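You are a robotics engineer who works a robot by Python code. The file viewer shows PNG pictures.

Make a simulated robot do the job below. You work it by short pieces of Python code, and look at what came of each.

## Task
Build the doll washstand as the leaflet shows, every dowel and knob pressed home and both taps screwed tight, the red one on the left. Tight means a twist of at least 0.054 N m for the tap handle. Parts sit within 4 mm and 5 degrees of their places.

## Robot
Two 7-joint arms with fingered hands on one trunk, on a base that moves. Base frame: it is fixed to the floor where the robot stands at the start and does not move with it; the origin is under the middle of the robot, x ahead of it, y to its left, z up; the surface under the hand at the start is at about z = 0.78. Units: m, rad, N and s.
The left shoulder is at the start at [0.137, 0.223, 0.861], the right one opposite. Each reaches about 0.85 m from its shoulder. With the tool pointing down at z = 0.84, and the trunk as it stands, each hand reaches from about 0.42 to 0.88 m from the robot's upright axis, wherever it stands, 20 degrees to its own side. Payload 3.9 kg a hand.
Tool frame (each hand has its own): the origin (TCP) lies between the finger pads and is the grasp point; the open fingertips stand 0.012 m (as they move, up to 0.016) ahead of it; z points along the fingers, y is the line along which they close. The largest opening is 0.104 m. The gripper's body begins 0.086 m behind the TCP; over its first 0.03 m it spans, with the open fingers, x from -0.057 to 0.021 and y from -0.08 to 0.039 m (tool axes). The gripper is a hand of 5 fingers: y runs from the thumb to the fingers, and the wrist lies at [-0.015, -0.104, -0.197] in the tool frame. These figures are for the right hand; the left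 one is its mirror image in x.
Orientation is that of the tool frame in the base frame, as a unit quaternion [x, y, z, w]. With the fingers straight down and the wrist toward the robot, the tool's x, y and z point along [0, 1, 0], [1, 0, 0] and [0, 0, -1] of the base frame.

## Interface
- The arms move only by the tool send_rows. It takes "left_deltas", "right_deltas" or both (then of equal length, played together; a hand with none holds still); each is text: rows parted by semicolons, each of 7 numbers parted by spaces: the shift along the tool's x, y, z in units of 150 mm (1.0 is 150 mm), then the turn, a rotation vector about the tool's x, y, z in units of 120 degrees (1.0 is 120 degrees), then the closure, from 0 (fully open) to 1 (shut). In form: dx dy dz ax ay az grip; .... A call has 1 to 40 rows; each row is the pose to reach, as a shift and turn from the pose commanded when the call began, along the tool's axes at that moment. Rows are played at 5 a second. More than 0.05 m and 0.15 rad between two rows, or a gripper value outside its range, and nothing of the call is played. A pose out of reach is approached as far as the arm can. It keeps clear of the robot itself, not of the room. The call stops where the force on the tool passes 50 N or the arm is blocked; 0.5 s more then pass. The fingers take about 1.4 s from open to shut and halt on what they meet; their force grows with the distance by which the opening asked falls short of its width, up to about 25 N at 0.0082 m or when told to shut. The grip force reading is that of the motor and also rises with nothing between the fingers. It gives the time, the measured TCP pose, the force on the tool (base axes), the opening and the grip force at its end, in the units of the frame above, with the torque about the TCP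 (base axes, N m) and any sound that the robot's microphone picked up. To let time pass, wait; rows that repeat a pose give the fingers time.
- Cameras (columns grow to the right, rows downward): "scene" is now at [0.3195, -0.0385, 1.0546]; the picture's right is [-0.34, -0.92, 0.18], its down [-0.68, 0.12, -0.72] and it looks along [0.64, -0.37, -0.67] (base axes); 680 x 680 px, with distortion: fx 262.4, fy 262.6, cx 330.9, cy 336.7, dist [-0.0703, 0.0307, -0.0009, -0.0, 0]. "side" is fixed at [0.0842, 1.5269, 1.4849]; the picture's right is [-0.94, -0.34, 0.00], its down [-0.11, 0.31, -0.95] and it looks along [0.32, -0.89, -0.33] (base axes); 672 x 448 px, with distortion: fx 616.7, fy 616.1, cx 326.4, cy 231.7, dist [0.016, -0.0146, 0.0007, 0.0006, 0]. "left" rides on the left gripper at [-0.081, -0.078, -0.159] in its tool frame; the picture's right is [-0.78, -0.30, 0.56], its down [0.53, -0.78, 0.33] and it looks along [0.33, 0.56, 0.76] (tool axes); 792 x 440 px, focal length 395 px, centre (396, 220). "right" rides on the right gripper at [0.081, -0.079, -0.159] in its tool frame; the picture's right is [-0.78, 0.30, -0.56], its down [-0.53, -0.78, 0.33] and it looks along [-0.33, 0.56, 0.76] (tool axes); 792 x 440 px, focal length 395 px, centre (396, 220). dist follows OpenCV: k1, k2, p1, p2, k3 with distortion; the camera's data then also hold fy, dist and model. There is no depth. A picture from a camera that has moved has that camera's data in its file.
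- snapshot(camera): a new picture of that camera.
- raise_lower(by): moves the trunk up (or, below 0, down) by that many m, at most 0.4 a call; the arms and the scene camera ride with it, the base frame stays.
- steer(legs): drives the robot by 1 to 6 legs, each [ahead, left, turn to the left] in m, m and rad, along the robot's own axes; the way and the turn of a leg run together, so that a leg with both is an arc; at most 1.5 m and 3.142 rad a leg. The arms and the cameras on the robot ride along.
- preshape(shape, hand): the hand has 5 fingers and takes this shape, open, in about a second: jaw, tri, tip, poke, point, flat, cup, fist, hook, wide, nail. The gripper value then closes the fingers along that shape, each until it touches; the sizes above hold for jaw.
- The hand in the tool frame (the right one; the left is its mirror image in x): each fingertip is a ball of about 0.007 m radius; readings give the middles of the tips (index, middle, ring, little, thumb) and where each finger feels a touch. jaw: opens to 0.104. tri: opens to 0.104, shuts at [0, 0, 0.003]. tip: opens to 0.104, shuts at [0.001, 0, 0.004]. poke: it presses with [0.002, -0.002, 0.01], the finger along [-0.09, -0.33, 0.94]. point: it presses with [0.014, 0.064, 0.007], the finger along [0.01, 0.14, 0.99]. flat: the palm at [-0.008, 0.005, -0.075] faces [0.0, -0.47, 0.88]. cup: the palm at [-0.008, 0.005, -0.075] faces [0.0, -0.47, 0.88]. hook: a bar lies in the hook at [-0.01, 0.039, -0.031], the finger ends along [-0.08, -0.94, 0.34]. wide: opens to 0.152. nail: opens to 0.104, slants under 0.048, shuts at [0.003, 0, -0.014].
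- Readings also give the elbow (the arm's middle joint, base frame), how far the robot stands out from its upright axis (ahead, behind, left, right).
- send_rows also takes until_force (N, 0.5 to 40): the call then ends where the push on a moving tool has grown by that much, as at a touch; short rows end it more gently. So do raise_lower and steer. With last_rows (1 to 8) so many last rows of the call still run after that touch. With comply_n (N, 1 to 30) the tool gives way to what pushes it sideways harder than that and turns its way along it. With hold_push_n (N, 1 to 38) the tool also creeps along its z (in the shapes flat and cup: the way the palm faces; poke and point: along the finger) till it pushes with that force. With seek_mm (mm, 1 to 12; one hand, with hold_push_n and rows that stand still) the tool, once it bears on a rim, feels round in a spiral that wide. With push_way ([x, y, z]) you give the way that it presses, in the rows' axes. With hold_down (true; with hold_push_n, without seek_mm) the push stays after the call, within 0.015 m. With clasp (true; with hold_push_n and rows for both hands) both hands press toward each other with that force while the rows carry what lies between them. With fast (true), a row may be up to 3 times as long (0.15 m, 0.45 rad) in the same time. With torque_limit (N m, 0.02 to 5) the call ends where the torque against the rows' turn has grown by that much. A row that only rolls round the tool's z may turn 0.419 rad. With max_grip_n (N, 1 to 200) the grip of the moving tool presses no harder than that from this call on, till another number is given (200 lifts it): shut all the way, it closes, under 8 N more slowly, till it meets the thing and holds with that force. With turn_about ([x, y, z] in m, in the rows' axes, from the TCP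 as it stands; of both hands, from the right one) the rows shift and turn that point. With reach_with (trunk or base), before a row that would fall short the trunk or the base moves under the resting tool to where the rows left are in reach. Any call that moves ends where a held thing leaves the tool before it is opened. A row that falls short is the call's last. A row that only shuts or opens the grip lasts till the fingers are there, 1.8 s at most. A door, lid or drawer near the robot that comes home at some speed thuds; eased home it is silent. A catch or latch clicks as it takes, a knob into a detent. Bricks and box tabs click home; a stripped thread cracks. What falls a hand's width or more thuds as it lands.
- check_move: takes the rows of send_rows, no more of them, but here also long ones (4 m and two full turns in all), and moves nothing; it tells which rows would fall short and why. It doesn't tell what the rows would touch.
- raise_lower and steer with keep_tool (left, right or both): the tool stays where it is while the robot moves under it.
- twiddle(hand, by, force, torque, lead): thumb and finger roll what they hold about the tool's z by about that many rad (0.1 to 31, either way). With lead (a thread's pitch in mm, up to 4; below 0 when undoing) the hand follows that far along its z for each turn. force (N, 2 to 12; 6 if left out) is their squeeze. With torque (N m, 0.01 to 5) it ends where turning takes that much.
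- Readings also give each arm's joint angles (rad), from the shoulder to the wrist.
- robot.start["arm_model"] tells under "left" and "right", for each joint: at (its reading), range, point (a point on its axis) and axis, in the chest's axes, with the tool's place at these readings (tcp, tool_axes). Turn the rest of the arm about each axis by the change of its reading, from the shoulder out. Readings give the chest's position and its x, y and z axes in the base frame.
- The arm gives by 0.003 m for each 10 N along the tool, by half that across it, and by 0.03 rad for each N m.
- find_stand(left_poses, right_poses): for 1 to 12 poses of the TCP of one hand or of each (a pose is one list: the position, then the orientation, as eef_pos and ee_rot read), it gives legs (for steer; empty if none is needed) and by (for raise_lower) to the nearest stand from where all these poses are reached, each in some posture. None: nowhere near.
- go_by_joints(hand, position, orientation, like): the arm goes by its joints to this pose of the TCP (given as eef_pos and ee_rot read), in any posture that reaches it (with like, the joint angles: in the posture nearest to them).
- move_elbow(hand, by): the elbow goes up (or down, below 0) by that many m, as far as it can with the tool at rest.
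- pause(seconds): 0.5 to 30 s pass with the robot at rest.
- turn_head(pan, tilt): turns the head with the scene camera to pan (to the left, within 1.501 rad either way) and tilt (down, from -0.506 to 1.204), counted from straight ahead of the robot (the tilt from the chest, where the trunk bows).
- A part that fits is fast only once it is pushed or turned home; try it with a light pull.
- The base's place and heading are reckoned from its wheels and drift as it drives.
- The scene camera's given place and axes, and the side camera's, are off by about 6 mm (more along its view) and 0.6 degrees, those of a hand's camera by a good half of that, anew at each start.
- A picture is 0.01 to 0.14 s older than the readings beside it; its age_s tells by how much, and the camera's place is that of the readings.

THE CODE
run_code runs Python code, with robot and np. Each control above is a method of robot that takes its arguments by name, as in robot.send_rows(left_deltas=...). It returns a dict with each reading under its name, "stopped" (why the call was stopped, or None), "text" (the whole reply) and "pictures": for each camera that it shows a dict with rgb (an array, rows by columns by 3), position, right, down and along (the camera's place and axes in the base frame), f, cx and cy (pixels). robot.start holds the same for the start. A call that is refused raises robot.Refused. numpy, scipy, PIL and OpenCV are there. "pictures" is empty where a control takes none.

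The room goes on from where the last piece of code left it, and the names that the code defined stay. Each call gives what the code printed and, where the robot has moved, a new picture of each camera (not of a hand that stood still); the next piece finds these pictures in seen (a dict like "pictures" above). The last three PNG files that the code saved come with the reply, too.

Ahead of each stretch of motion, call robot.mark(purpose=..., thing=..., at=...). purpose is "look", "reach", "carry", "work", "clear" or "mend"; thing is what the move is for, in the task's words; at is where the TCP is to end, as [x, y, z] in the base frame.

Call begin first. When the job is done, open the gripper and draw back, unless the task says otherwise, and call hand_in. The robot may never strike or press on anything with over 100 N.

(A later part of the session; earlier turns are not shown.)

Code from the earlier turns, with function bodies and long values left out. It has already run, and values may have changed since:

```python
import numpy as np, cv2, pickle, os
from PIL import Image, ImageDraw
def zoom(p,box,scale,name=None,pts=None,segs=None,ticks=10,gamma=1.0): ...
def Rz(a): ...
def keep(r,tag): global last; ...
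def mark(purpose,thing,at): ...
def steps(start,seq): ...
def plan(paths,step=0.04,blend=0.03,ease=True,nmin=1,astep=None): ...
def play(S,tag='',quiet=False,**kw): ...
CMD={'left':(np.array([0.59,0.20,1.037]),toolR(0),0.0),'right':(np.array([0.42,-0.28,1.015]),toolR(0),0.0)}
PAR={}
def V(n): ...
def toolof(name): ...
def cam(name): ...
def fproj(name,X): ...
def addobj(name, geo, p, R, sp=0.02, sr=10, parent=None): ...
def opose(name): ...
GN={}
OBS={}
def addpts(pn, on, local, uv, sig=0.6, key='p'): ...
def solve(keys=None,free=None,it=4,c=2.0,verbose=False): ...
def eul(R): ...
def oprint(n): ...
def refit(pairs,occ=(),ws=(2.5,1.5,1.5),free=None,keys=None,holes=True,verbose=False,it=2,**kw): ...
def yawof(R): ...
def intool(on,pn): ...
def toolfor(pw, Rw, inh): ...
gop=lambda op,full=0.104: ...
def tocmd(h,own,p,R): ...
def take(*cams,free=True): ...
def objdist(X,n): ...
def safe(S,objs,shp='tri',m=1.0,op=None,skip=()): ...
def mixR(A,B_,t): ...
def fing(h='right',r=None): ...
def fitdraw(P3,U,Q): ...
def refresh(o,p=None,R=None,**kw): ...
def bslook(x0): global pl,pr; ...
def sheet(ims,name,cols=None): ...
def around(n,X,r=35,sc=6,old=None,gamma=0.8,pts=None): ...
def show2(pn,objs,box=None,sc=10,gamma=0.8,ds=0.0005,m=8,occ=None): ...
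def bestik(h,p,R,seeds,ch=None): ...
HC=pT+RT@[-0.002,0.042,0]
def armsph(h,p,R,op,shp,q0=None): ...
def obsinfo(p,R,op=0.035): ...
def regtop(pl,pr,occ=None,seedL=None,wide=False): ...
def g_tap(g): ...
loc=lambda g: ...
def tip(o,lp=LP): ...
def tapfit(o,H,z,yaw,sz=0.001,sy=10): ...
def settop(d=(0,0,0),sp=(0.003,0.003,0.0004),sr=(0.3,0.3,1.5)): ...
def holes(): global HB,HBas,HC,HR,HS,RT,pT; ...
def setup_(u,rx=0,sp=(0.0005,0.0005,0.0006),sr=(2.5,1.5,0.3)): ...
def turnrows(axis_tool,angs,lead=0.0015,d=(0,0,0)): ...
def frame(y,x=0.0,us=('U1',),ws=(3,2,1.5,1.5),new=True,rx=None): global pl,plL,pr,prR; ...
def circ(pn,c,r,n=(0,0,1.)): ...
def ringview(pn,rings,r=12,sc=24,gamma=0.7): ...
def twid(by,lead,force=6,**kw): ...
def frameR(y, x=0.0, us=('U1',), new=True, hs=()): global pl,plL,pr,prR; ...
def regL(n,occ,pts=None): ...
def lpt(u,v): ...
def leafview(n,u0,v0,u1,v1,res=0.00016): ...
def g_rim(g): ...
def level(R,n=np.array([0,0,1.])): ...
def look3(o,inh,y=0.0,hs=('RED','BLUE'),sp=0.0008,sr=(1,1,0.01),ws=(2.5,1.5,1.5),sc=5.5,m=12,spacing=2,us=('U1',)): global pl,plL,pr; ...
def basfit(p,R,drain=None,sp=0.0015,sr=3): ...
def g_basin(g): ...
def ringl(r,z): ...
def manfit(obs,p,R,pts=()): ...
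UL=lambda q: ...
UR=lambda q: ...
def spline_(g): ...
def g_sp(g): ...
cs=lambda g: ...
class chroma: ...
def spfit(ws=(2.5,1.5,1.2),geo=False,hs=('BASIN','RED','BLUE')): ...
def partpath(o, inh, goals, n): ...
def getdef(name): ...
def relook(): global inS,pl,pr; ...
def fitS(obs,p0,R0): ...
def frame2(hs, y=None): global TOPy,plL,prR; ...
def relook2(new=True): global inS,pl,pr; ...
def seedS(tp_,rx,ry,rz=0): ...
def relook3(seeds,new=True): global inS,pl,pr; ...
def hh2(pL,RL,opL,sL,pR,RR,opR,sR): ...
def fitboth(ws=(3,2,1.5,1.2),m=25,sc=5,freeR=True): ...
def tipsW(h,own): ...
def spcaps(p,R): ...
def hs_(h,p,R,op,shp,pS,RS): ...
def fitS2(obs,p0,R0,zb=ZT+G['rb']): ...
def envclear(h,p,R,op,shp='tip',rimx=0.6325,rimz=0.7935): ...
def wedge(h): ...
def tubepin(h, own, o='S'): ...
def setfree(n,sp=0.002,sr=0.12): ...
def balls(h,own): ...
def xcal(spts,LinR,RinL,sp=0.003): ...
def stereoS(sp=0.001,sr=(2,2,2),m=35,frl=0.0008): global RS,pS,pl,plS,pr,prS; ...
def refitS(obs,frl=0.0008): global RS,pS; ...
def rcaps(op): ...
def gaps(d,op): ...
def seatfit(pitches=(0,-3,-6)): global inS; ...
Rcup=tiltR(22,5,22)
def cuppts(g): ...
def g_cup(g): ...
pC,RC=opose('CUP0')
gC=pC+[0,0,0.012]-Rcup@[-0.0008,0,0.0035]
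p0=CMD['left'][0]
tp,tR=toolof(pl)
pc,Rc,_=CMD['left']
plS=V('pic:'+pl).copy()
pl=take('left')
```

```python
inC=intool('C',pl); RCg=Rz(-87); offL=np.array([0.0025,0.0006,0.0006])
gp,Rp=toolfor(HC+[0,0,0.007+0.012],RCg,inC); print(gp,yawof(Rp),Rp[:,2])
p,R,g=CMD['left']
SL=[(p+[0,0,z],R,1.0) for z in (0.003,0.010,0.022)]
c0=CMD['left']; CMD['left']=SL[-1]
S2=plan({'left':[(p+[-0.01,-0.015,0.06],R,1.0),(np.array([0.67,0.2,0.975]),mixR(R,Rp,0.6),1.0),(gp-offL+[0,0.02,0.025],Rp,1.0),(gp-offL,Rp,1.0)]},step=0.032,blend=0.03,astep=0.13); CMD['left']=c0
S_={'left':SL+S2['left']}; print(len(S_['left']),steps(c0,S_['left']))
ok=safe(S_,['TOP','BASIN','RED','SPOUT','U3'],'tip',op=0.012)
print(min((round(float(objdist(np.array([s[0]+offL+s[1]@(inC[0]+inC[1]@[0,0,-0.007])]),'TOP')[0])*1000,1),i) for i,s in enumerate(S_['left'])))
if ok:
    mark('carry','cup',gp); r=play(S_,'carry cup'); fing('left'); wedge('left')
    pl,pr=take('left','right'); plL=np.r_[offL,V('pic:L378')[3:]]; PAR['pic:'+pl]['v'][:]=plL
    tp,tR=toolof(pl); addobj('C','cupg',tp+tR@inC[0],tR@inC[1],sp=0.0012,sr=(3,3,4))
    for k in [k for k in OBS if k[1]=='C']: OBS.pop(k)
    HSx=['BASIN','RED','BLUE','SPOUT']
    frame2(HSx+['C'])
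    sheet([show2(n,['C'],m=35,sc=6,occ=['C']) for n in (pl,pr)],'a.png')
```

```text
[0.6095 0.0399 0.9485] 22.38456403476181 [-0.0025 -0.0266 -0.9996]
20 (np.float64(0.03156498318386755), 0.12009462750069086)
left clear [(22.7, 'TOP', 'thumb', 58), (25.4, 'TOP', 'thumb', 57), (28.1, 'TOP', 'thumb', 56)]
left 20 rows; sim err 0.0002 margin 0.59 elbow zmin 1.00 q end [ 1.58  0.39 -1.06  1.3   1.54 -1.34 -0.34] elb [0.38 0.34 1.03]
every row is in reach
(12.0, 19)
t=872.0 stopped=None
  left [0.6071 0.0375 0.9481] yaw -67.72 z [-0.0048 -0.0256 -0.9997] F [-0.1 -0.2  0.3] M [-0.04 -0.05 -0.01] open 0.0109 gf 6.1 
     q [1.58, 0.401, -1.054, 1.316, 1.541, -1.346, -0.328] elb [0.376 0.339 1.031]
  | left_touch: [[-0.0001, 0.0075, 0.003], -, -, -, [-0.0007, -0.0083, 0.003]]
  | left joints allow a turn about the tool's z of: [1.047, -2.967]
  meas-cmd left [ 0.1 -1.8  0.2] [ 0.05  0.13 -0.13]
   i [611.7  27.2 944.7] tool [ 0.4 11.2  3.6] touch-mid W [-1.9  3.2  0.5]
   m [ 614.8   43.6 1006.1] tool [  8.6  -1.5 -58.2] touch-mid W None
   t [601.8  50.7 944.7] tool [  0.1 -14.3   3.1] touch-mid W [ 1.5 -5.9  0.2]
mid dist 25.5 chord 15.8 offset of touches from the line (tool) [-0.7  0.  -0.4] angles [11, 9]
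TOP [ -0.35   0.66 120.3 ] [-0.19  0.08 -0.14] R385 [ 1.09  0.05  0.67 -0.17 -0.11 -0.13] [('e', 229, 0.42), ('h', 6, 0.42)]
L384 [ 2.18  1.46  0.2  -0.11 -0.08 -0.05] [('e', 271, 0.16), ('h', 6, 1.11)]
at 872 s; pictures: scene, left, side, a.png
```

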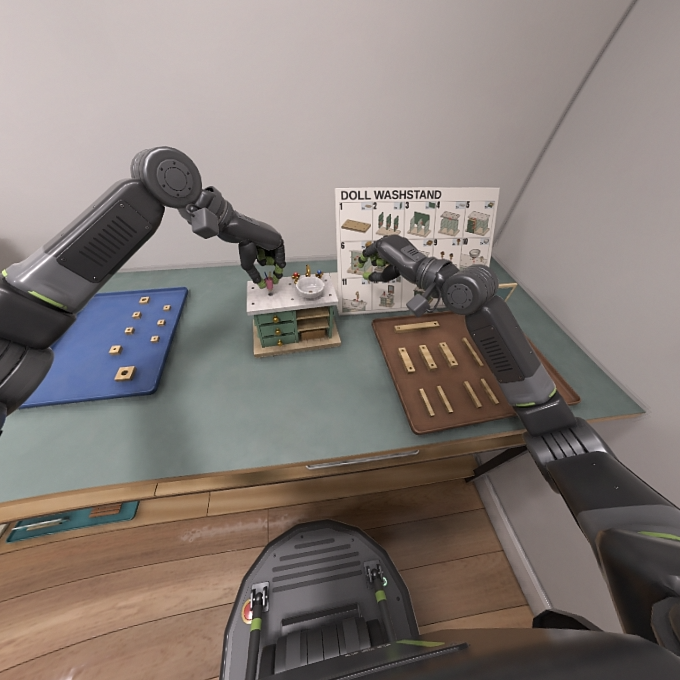

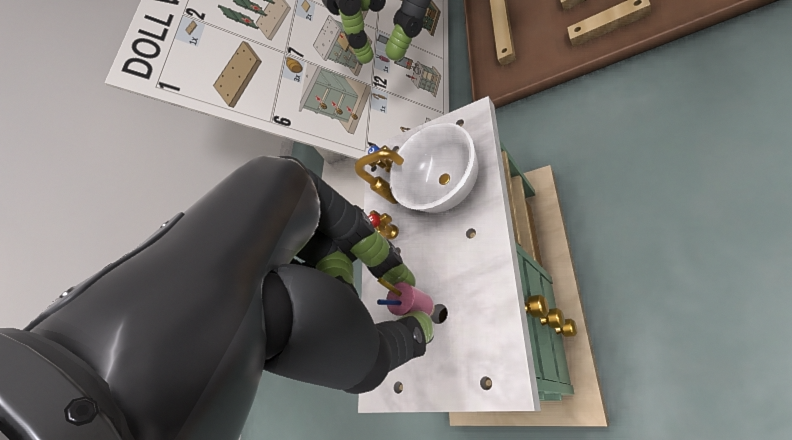

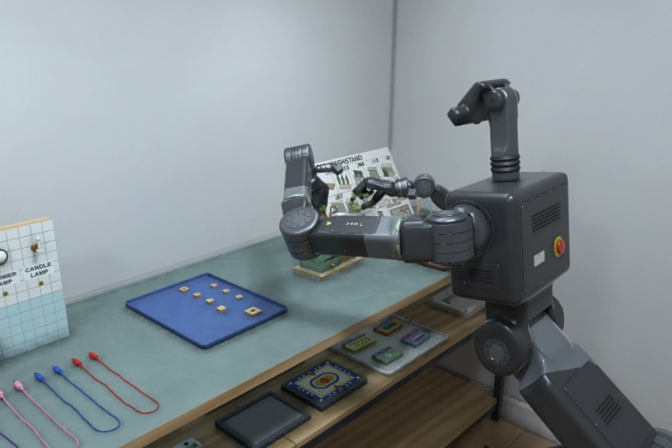

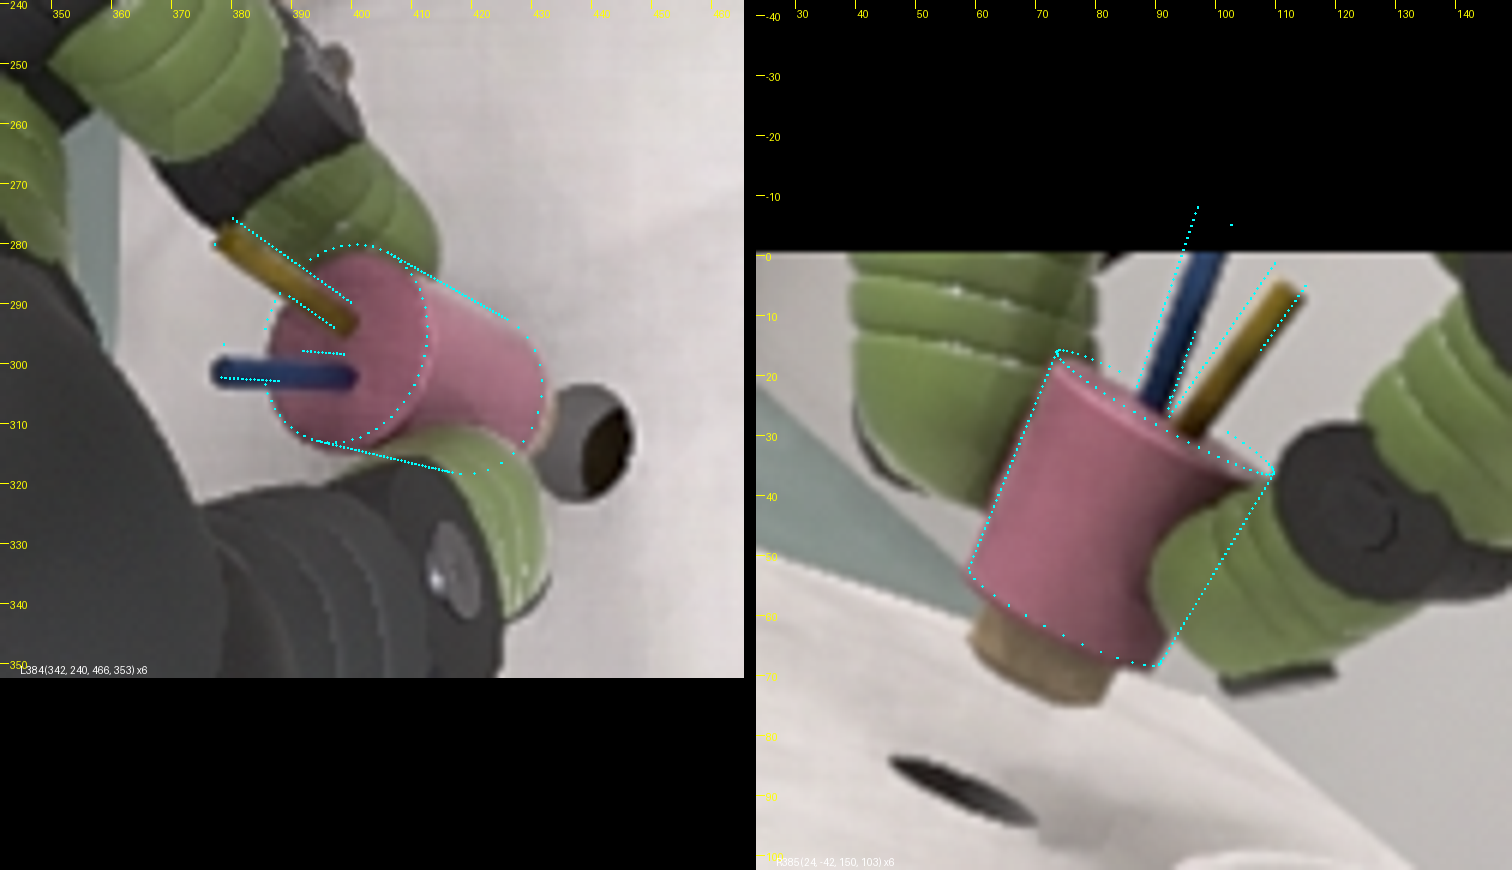

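```python
v=V('geo:cupg').copy(); v[1]=0.005; PAR['geo:cupg']['v'][:]=v; PAR['geo:cupg']['m'][:]=v; PAR['geo:cupg']['s'][:]=0.0001; PAR['geo:cupg']['s'][:2]=0.0008
def cupfit(geo=False,seed=True,ws=(3,2,1.5,1.2)):
    global inC,LC
    if seed: tp,tR=toolof(pl); refresh('C',tp+tR@inC[0],tR@inC[1],sp=0.001,sr=(2,2,3))
    refit([(n,'C') for n in (pl,pr)],occ=['C','TOP'],ws=ws,free=['obj:C']+(['geo:cupg'] if geo else []),spacing=1.5,verbose=True)
    LC=V('geo:cupg')[1]; oprint('C'); inC=intool('C',pl); print('in tool',inC[0]*1000,'hole-tip',(HC-tip('C',LC))*1000,'gap',(opose('C')[0]-HC)*1000)
    ims=[]
    for n in (pl,pr):
        uv=fproj(n,opose('C')[0]+[0,0,0.006]); box=(int(uv[0])-55,max(0,int(uv[1])-55),int(uv[0])+55,int(uv[1])+55)
        im=show2(n,['C'],box=box,sc=6.5,occ=['C','TOP']); d=ImageDraw.Draw(im)
        for q in fproj(n,HC+np.array([[np.cos(a),np.sin(a),0] for a in np.linspace(0,6.283,24)])*0.0055): x,y=(q[0]-box[0]+0.5)*6.5,(q[1]-box[1]+0.5)*6.5; d.ellipse([x-1,y-1,x+1,y+1],fill=(255,0,0))
        ims.append(im)
    sheet(ims,'a.png')
cupfit(geo=True); print(V('geo:cupg')*1000)
```

```text
('L384', 'C', 'e') 70 med 0.22 px, >1px: 1
('R385', 'C', 'e') 95 med 0.21 px, >1px: 3
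C [607.8  39.9 931.9] rpy [   0.66   -0.4  -101.97] sd [0.07 0.1  0.08] [0.24 0.18 0.9 ]
in tool [-1.3645 -0.9771 15.7273] hole-tip [ -0.7451   0.3819 -12.1928] gap [ 0.6857 -0.3265 18.2431]
[ 4.8207  6.0508  6.8272  7.7998 19.9155  2.0341  4.8293 16.0341  1.1109]
at 872 s; pictures: a.png
```

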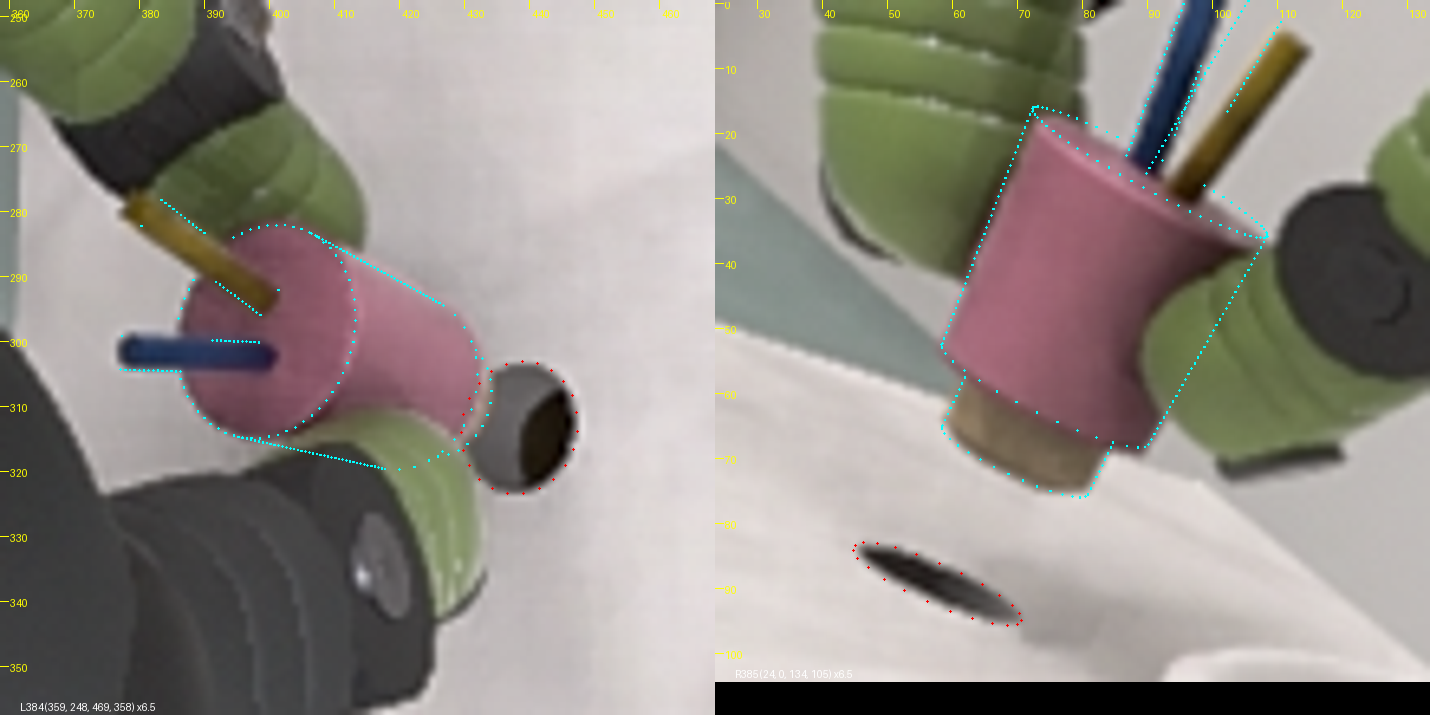

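```python
v=V('geo:cupg').copy(); v[2:]=[0.00688,0.00786,0.0199,0.0022,0.00492,0.01602,0.00118]; v[0]=0.0048; PAR['geo:cupg']['v'][:]=v; PAR['geo:cupg']['m'][:]=v
GC=dict(zip(GN['cupg'],V('geo:cupg')))
p_,R_=opose('C'); refresh('C',p_,Rz(-88),sp=0.001,sr=(2,2,5))
bp=cuppts(GC)
addpts(pl,'C',bp[:2],[(379.2,279.6),(378.8,301.3)],sig=0.3); addpts(pr,'C',bp[:1],[(112.7,6)],sig=0.3)
solve([(pl,'C','p'),(pr,'C','p')],['obj:C'],verbose=True)
cupfit(seed=False,ws=(1.5,1.2,1.2))
```

```text
('L384', 'C', 'p') 4 med 0.09 px, >1px: 0
('R385', 'C', 'p') 2 med 0.08 px, >1px: 0
('L384', 'C', 'p') 4 med 0.24 px, >1px: 0
('R385', 'C', 'p') 2 med 0.19 px, >1px: 0
('L384', 'C', 'e') 81 med 0.30 px, >1px: 2
('R385', 'C', 'e') 98 med 0.13 px, >1px: 6
('L384', 'C', 'p') 4 med 0.21 px, >1px: 0
('R385', 'C', 'p') 2 med 0.26 px, >1px: 0
('L384', 'C', 'e') 80 med 0.30 px, >1px: 1
('R385', 'C', 'e') 99 med 0.14 px, >1px: 7
C [608.1  40.1 931. ] rpy [ -0.57   1.06 -87.9 ] sd [0.06 0.08 0.05] [0.18 0.15 0.59]
in tool [-1.0366 -1.093  16.6377] hole-tip [ -0.8778   0.0101 -11.2765] gap [ 0.9425 -0.1199 17.3259]
at 872 s; pictures: a.png
```

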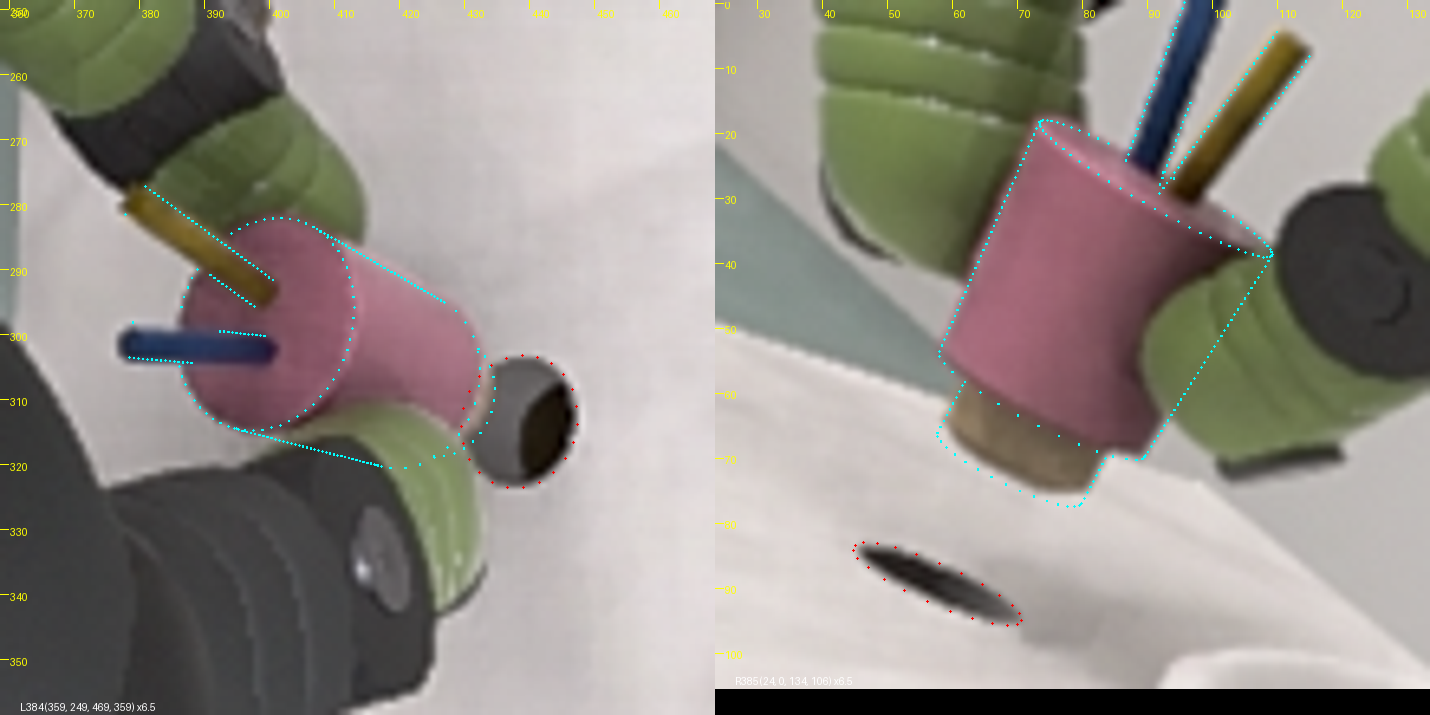

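```python
PAR['geo:cupg']['v'][1]=0.005; PAR['geo:cupg']['m'][1]=0.005; LC=0.005
rowsL=partpath('C',inC,[(HC+[0,0,LC+z],Rz(-87.1)) for z in (0.010,0.0055,0.0025,0.002)],0)
mark('carry','cup',rowsL[-1][0])
r=play({'left':rowsL},'cup over')
def cuplook():
    global pl,pr
    pl,pr=take('left','right'); PAR['pic:'+pl]['v'][:]=plL
    tp,tR=toolof(pl); refresh('C',tp+tR@inC[0],tR@inC[1],sp=0.001,sr=(2,2,3))
    frame2(HSx+['C']); cupfit(ws=(2,1.5,1.2))
cuplook()
```

```text
t=873.1 stopped=None
  left [0.6072 0.0399 0.9384] yaw -67.03 z [ 0.0058 -0.0408 -0.9992] F [0.1 0.1 0.5] M [ 0.01 -0.02  0.03] open 0.0109 gf 6.4 
     q [1.55, 0.419, -1.052, 1.351, 1.524, -1.312, -0.314] elb [0.375 0.344 1.022]
  | left_touch: [[0.0002, 0.0071, 0.0027], -, -, -, [-0.0015, -0.0081, 0.0029]]
  | left joints allow a turn about the tool's z of: [1.047, -2.967]
  meas-cmd left [1.3 0.2 0.8] [ 0.22  0.16 -0.23]
TOP [ -0.38   0.69 120.3 ] [-0.17  0.09 -0.12] R387 [ 1.09  0.14  0.66 -0.19 -0.12 -0.14] [('e', 206, 0.42), ('h', 4, 0.31)]
L386 [ 2.18  0.61  0.52 -0.05 -0.12  0.02] [('e', 268, 0.16), ('h', 4, 0.71)]
('L386', 'C', 'e') 72 med 0.32 px, >1px: 0
('R387', 'C', 'e') 114 med 0.13 px, >1px: 2
C [607.2  40.  921.8] rpy [ -0.92  -0.92 -86.35] sd [0.07 0.09 0.06] [0.21 0.17 0.59]
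in tool [-1.6417 -0.6918 16.2673] hole-tip [-0.0792  0.375  -3.0593] gap [ 0.1542 -0.2896  8.058 ]
at 873 s; pictures: scene, left, side, a.png
```

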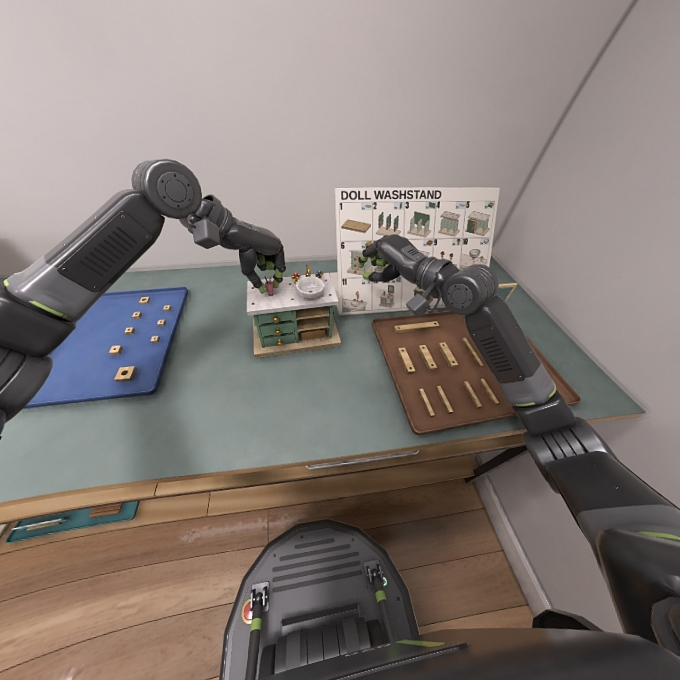

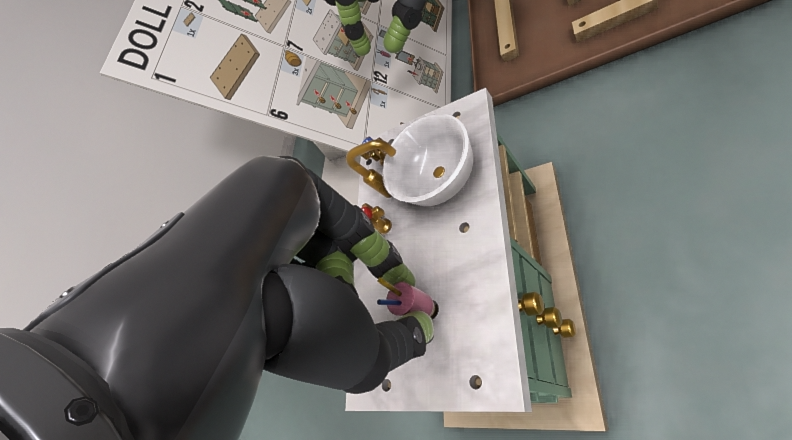

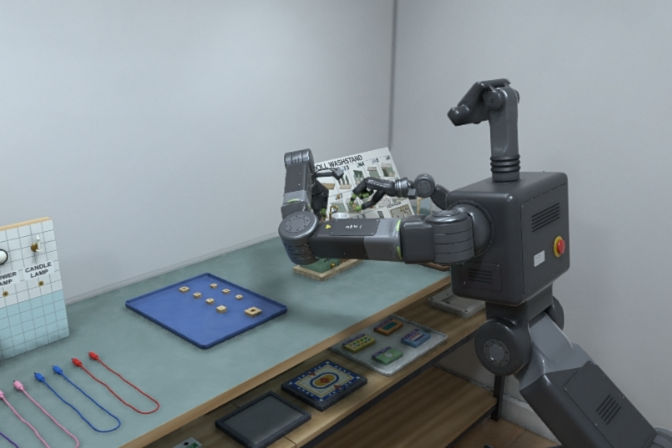

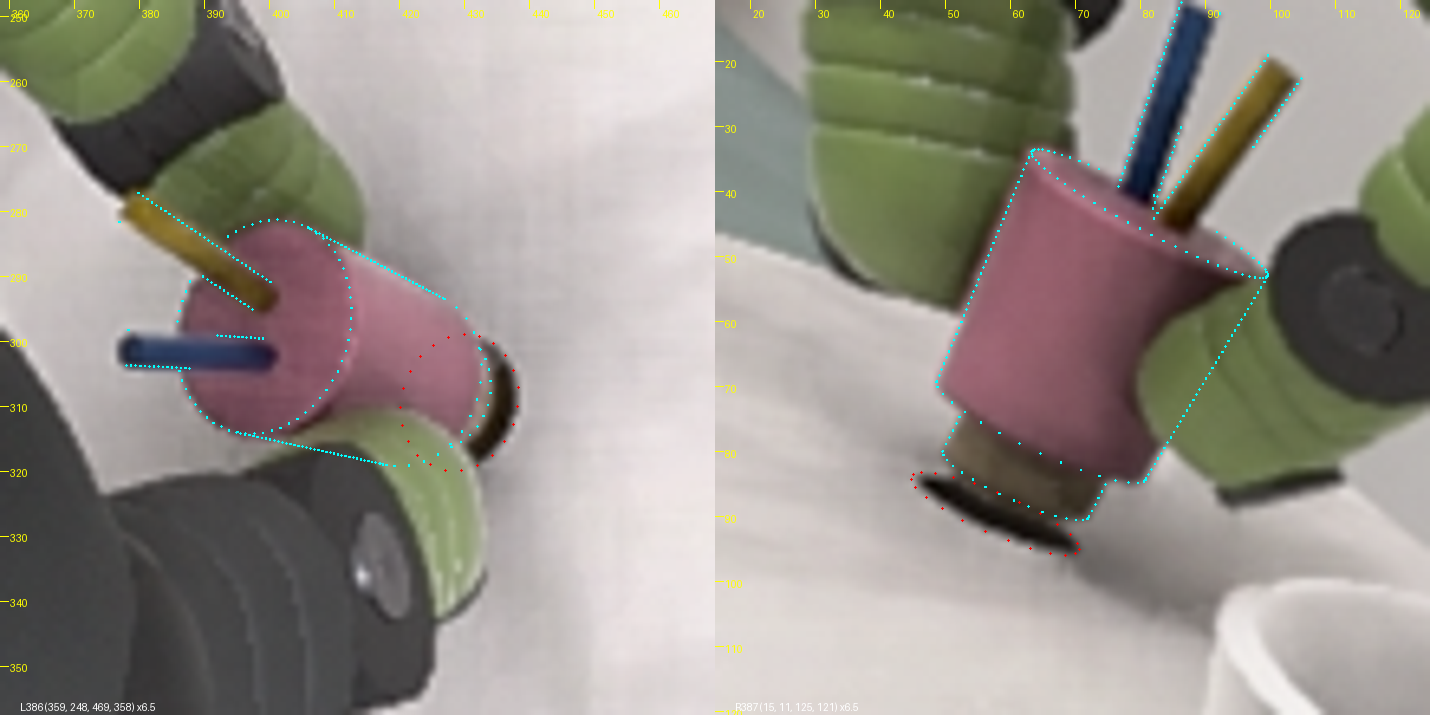

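```python
p,R,g=CMD['left']; d=np.array([0.0,0.0002,0])
mark('work','cup',p+d+[0,0,-0.008])
r=play({'left':[(p+d+[0,0,-z],R,g) for z in (0.0012,0.0026,0.004,0.0054,0.0068,0.008,0.009)]},'cup in',until_force=2); fing('left'); wedge('left')
cuplook()
```

```text
t=875.3 stopped=stopped in row 7 (left hand): the force on the tool changed by as much as was asked; the commanded pose now lies on the row's line, as far along as the tool got
  left [0.6056 0.0401 0.9299] yaw -66.92 z [ 0.0059 -0.0408 -0.9992] F [-0.9 -0.7  2. ] M [0.01 0.02 0.03] open 0.0112 gf 5.7 
     q [1.534, 0.424, -1.054, 1.356, 1.517, -1.302, -0.318] elb [0.372 0.347 1.016]
  | left_touch: [[-0.0007, 0.0067, 0.0043], -, -, -, [-0.0021, -0.0074, 0.0025]]
  | left joints allow a turn about the tool's z of: [1.047, -2.967]
  | stopped in row 7 (left hand): the force on the tool changed by as much as was asked; the commanded pose now lies on the row's line, as far along as the tool got
  meas-cmd left [0. 0. 0.] [0. 0. 0.]
   i [609.4  28.9 926.5] tool [-0.9 11.7  3.9] touch-mid W [-1.8  4.7 -0.6]
   m [612.6  47.3 987.9] tool [  8.6  -1.5 -58.2] touch-mid W None
   t [599.3  52.1 926.5] tool [ -1.1 -13.6   2.9] touch-mid W [ 1.5 -6.1  0.7]
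mid dist 25.3 chord 14.3 offset of touches from the line (tool) [-0.4  0.  -0. ] angles [7, 11]
TOP [ -0.39   0.58 120.3 ] [-0.18  0.09 -0.11] R389 [ 1.1   0.09  0.65 -0.18 -0.11 -0.14] [('e', 196, 0.44), ('h', 4, 0.39)]
L388 [ 3.1   1.12  0.21 -0.07 -0.17  0.08] [('e', 261, 0.19), ('h', 4, 0.81)]
('L388', 'C', 'e') 67 med 0.30 px, >1px: 0
('R389', 'C', 'e') 71 med 0.17 px, >1px: 3
C [607.   40.2 914. ] rpy [ -0.61   0.34 -88.64] sd [0.09 0.1  0.06] [0.27 0.24 1.35]
in tool [-1.9933 -0.4267 16.0754] hole-tip [ 0.1024 -0.1046  4.698 ] gap [-0.0488  0.0758  0.3016]
at 875 s; pictures: scene, left, side, a.png
```

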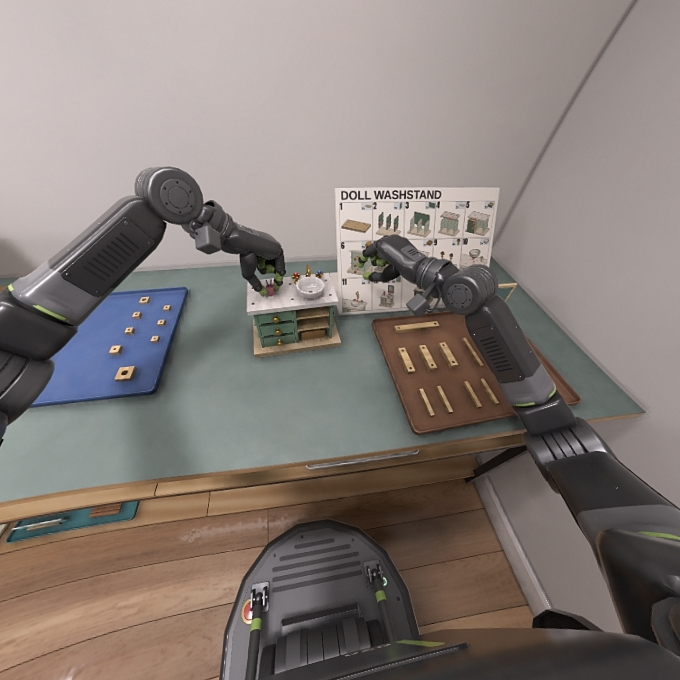

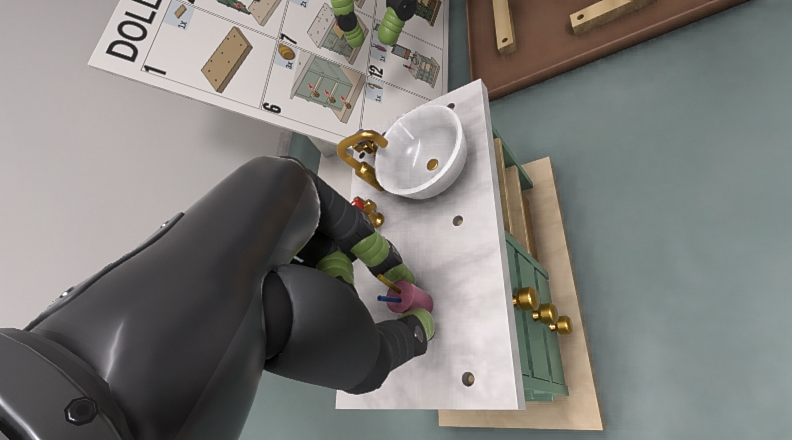

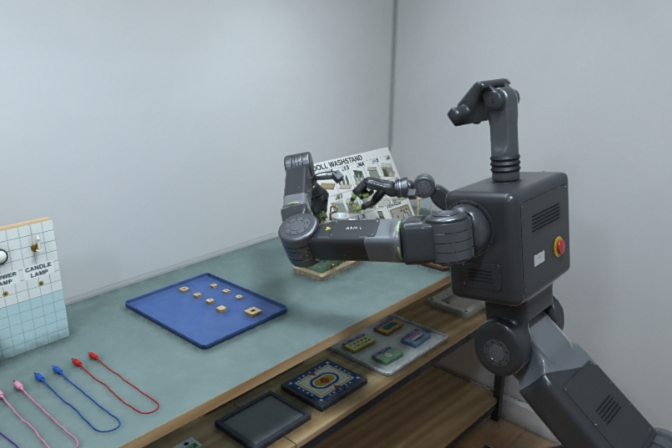

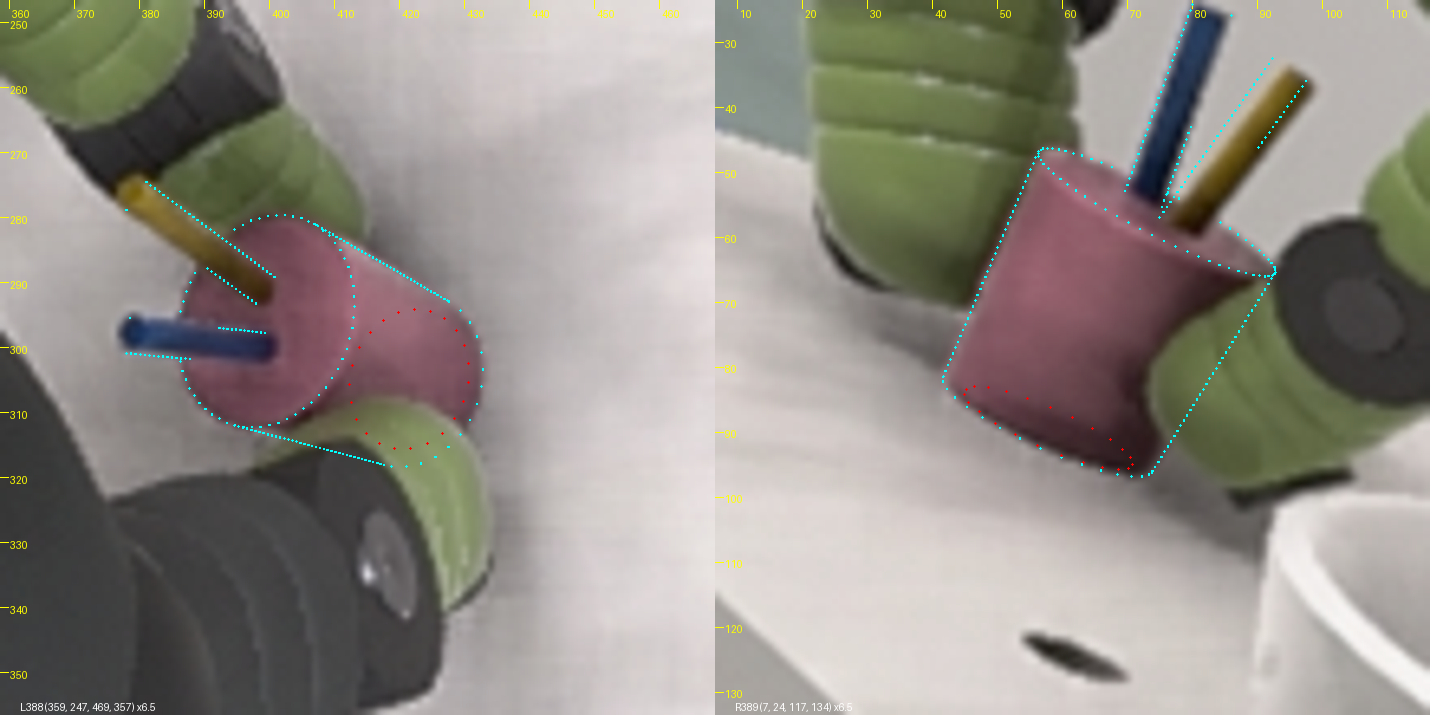

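```python
def brushimgs():
    ims=[]
    for n in (pl,pr):
        uv=fproj(n,opose('C')[0]+[0,0,0.030]); box=(int(uv[0])-22,int(uv[1])-22,int(uv[0])+22,int(uv[1])+22)
        ims.append(zoom(cam(n),box,16,ticks=5,pts=fproj(n,bp[:2]@opose('C')[1].T+opose('C')[0]))); print(n,box,np.round(fproj(n,bp[:2]@opose('C')[1].T+opose('C')[0]),1).tolist())
    sheet(ims,'b.png')
p_,R_=opose('C'); refresh('C',p_,Rz(-84),sp=0.0005,sr=(2,2,5))
addpts(pl,'C',bp[:2],[(379,276.2),(379,297.5)],sig=0.25); addpts(pr,'C',bp[:2],[(96.5,35.3),(82.7,24.5)],sig=0.25)
solve([(pl,'C','p'),(pr,'C','p')],['obj:C']); oprint('C')
cupfit(seed=False,ws=(1.5,1.2,1.2)); brushimgs()
```

```text
C [607.1  40.2 913.9] rpy [ -0.56   0.91 -83.21] sd [0.46 0.37 0.08] [0.59 0.75 0.83]
('L388', 'C', 'p') 4 med 0.21 px, >1px: 0
('R389', 'C', 'p') 4 med 0.20 px, >1px: 0
('L388', 'C', 'e') 77 med 0.32 px, >1px: 6
('R389', 'C', 'e') 96 med 0.16 px, >1px: 4
('L388', 'C', 'p') 4 med 0.26 px, >1px: 0
('R389', 'C', 'p') 4 med 0.15 px, >1px: 0
('L388', 'C', 'e') 77 med 0.33 px, >1px: 5
('R389', 'C', 'e') 96 med 0.14 px, >1px: 1
C [607.   40.3 913.9] rpy [ -0.93   1.08 -82.52] sd [0.08 0.09 0.05] [0.19 0.17 0.51]
in tool [-1.9449 -0.5106 16.1346] hole-tip [ 0.1299 -0.2521  4.7599] gap [-0.0368  0.1694  0.2385]
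L388 (365, 269, 409, 313) [[378.2, 276.4], [378.7, 297.3]]
R389 (60, 16, 104, 60) [[96.7, 35.4], [83.1, 24.6]]
at 875 s; pictures: a.png, b.png
```

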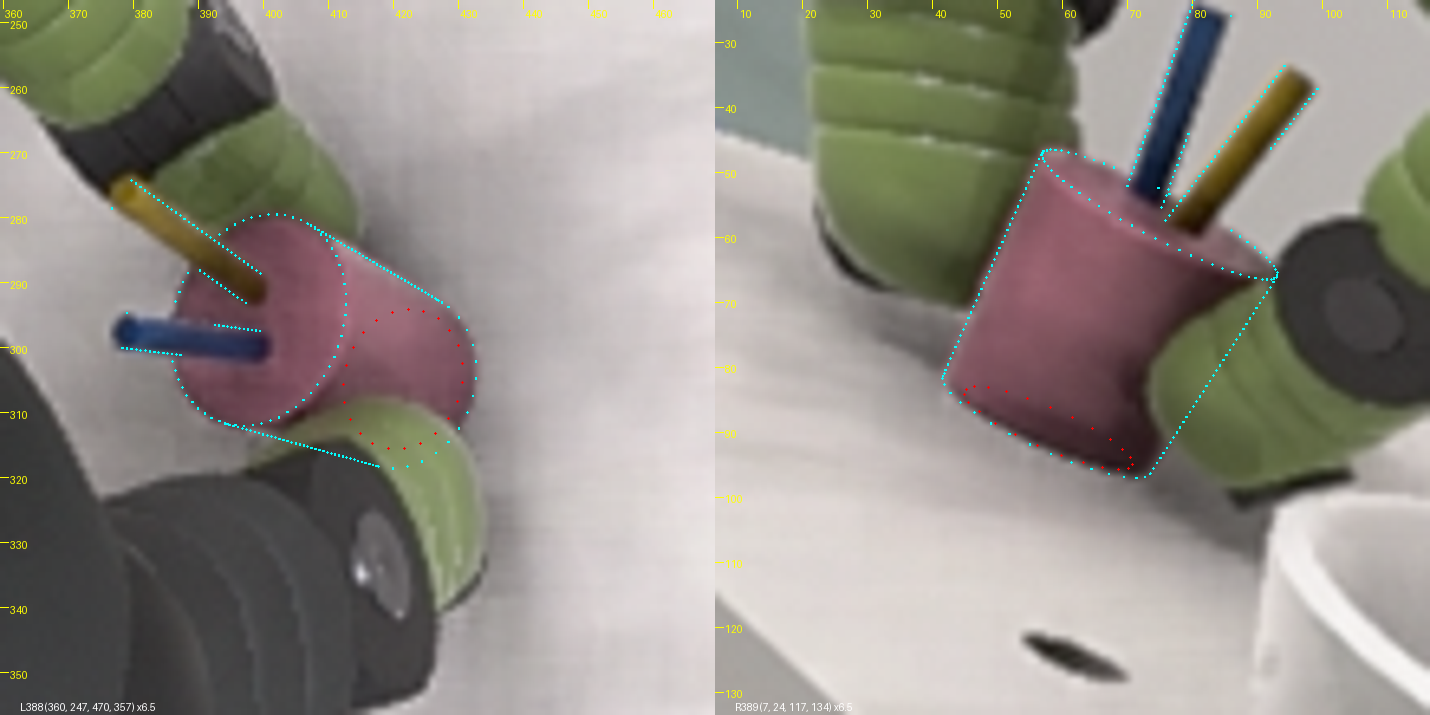

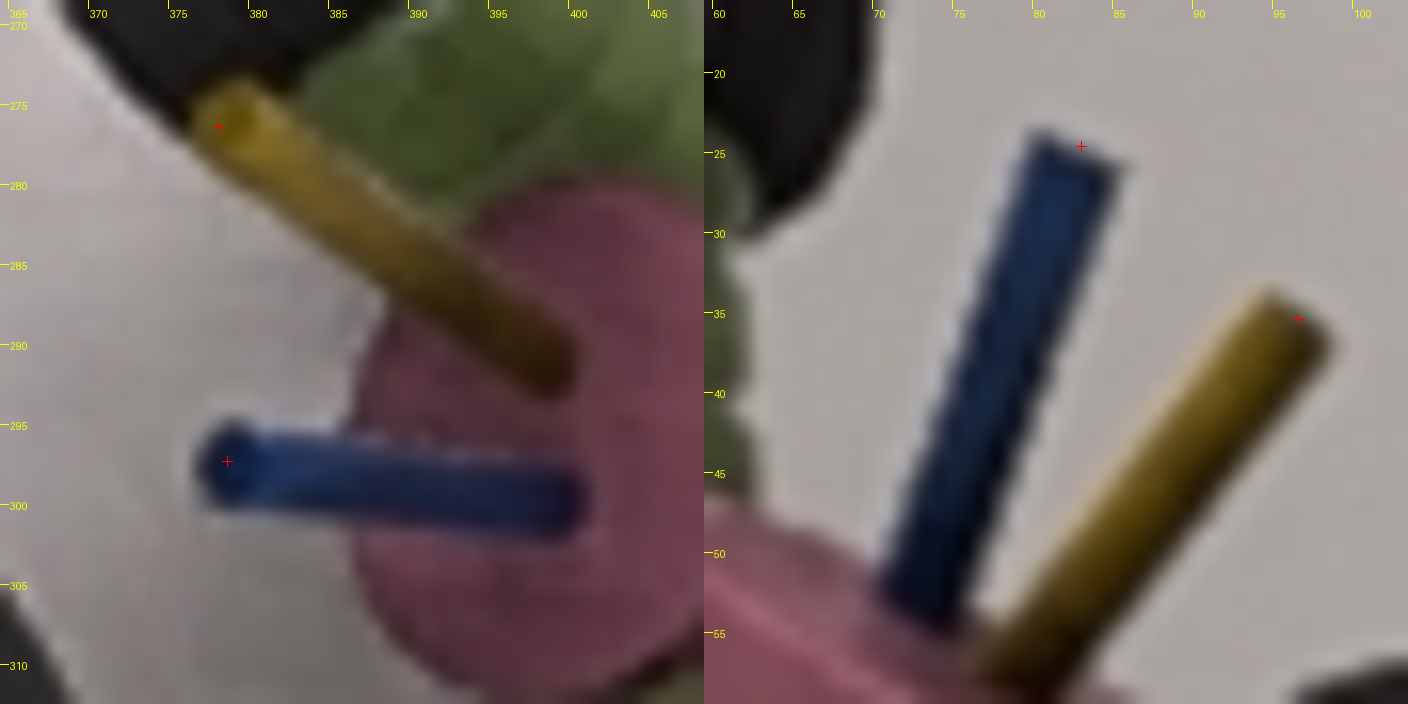

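```python
import inspect
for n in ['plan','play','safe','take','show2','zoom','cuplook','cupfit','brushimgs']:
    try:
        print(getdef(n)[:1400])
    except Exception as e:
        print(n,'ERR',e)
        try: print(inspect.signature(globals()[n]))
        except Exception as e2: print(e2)
```

```text
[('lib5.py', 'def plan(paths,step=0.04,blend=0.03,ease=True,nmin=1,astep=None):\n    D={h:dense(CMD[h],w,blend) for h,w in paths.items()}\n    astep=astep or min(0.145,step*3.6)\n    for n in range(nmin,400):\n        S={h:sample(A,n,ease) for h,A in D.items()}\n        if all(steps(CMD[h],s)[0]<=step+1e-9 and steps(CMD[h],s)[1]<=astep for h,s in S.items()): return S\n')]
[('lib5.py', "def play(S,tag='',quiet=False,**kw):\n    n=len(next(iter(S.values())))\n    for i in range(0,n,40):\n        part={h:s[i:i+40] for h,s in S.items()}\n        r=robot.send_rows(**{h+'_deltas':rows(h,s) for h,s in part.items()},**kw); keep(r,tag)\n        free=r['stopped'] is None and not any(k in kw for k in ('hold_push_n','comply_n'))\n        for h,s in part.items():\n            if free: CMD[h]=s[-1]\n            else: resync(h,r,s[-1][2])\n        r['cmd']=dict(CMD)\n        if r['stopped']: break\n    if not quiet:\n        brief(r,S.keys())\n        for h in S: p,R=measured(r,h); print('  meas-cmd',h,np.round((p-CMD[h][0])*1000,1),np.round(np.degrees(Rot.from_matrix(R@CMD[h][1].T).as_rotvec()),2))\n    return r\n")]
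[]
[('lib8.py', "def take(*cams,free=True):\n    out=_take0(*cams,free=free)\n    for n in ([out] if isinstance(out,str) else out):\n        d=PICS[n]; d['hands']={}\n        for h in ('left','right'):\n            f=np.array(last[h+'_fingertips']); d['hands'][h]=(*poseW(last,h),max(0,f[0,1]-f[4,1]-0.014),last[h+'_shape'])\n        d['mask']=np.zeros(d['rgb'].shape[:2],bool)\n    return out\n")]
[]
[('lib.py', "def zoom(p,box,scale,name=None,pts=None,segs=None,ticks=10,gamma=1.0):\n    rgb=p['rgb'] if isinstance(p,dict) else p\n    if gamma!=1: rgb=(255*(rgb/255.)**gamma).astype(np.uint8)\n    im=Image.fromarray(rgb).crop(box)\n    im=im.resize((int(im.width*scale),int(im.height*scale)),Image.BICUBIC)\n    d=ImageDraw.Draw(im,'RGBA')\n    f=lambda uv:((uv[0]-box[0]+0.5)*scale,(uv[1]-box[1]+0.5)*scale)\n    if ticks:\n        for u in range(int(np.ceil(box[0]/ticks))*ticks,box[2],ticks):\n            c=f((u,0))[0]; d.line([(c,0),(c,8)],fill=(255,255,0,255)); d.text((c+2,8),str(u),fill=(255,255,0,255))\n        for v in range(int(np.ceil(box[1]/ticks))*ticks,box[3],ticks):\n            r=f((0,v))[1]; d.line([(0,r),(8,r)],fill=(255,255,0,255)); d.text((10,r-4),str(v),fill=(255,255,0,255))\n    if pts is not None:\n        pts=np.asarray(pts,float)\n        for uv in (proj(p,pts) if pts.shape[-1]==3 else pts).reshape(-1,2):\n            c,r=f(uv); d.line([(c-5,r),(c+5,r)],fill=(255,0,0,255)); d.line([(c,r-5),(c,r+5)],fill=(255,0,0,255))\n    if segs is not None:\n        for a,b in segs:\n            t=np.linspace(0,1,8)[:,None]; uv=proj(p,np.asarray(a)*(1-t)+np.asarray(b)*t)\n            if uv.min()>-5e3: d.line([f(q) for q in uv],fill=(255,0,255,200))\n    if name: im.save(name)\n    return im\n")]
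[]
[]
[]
at 875 s; pictures: none, as the robot has not moved
```

```python
print(pl,pr)
oprint('C'); print(CMD['left'][0],eul(CMD['left'][1]),CMD['left'][2])
ims=brushimgs()
try:
    print(type(ims))
except: pass
a=zoom(cam(pl),(0,0,792,440),1.3,ticks=50); b=zoom(cam(pr),(0,0,792,440),1.3,ticks=50)
sheet([a,b],'v.png',cols=1)
```

```text
L388 R389
C [607.   40.3 913.9] rpy [ -0.93   1.08 -82.52] sd [0.08 0.09 0.05] [0.19 0.17 0.51]
[0.6056 0.0401 0.9299] [177.72   0.61  23.06] 1.0
L388 (365, 269, 409, 313) [[378.2, 276.4], [378.7, 297.3]]
R389 (60, 16, 104, 60) [[96.7, 35.4], [83.1, 24.6]]
<class 'NoneType'>
at 875 s; pictures: b.png, v.png
```

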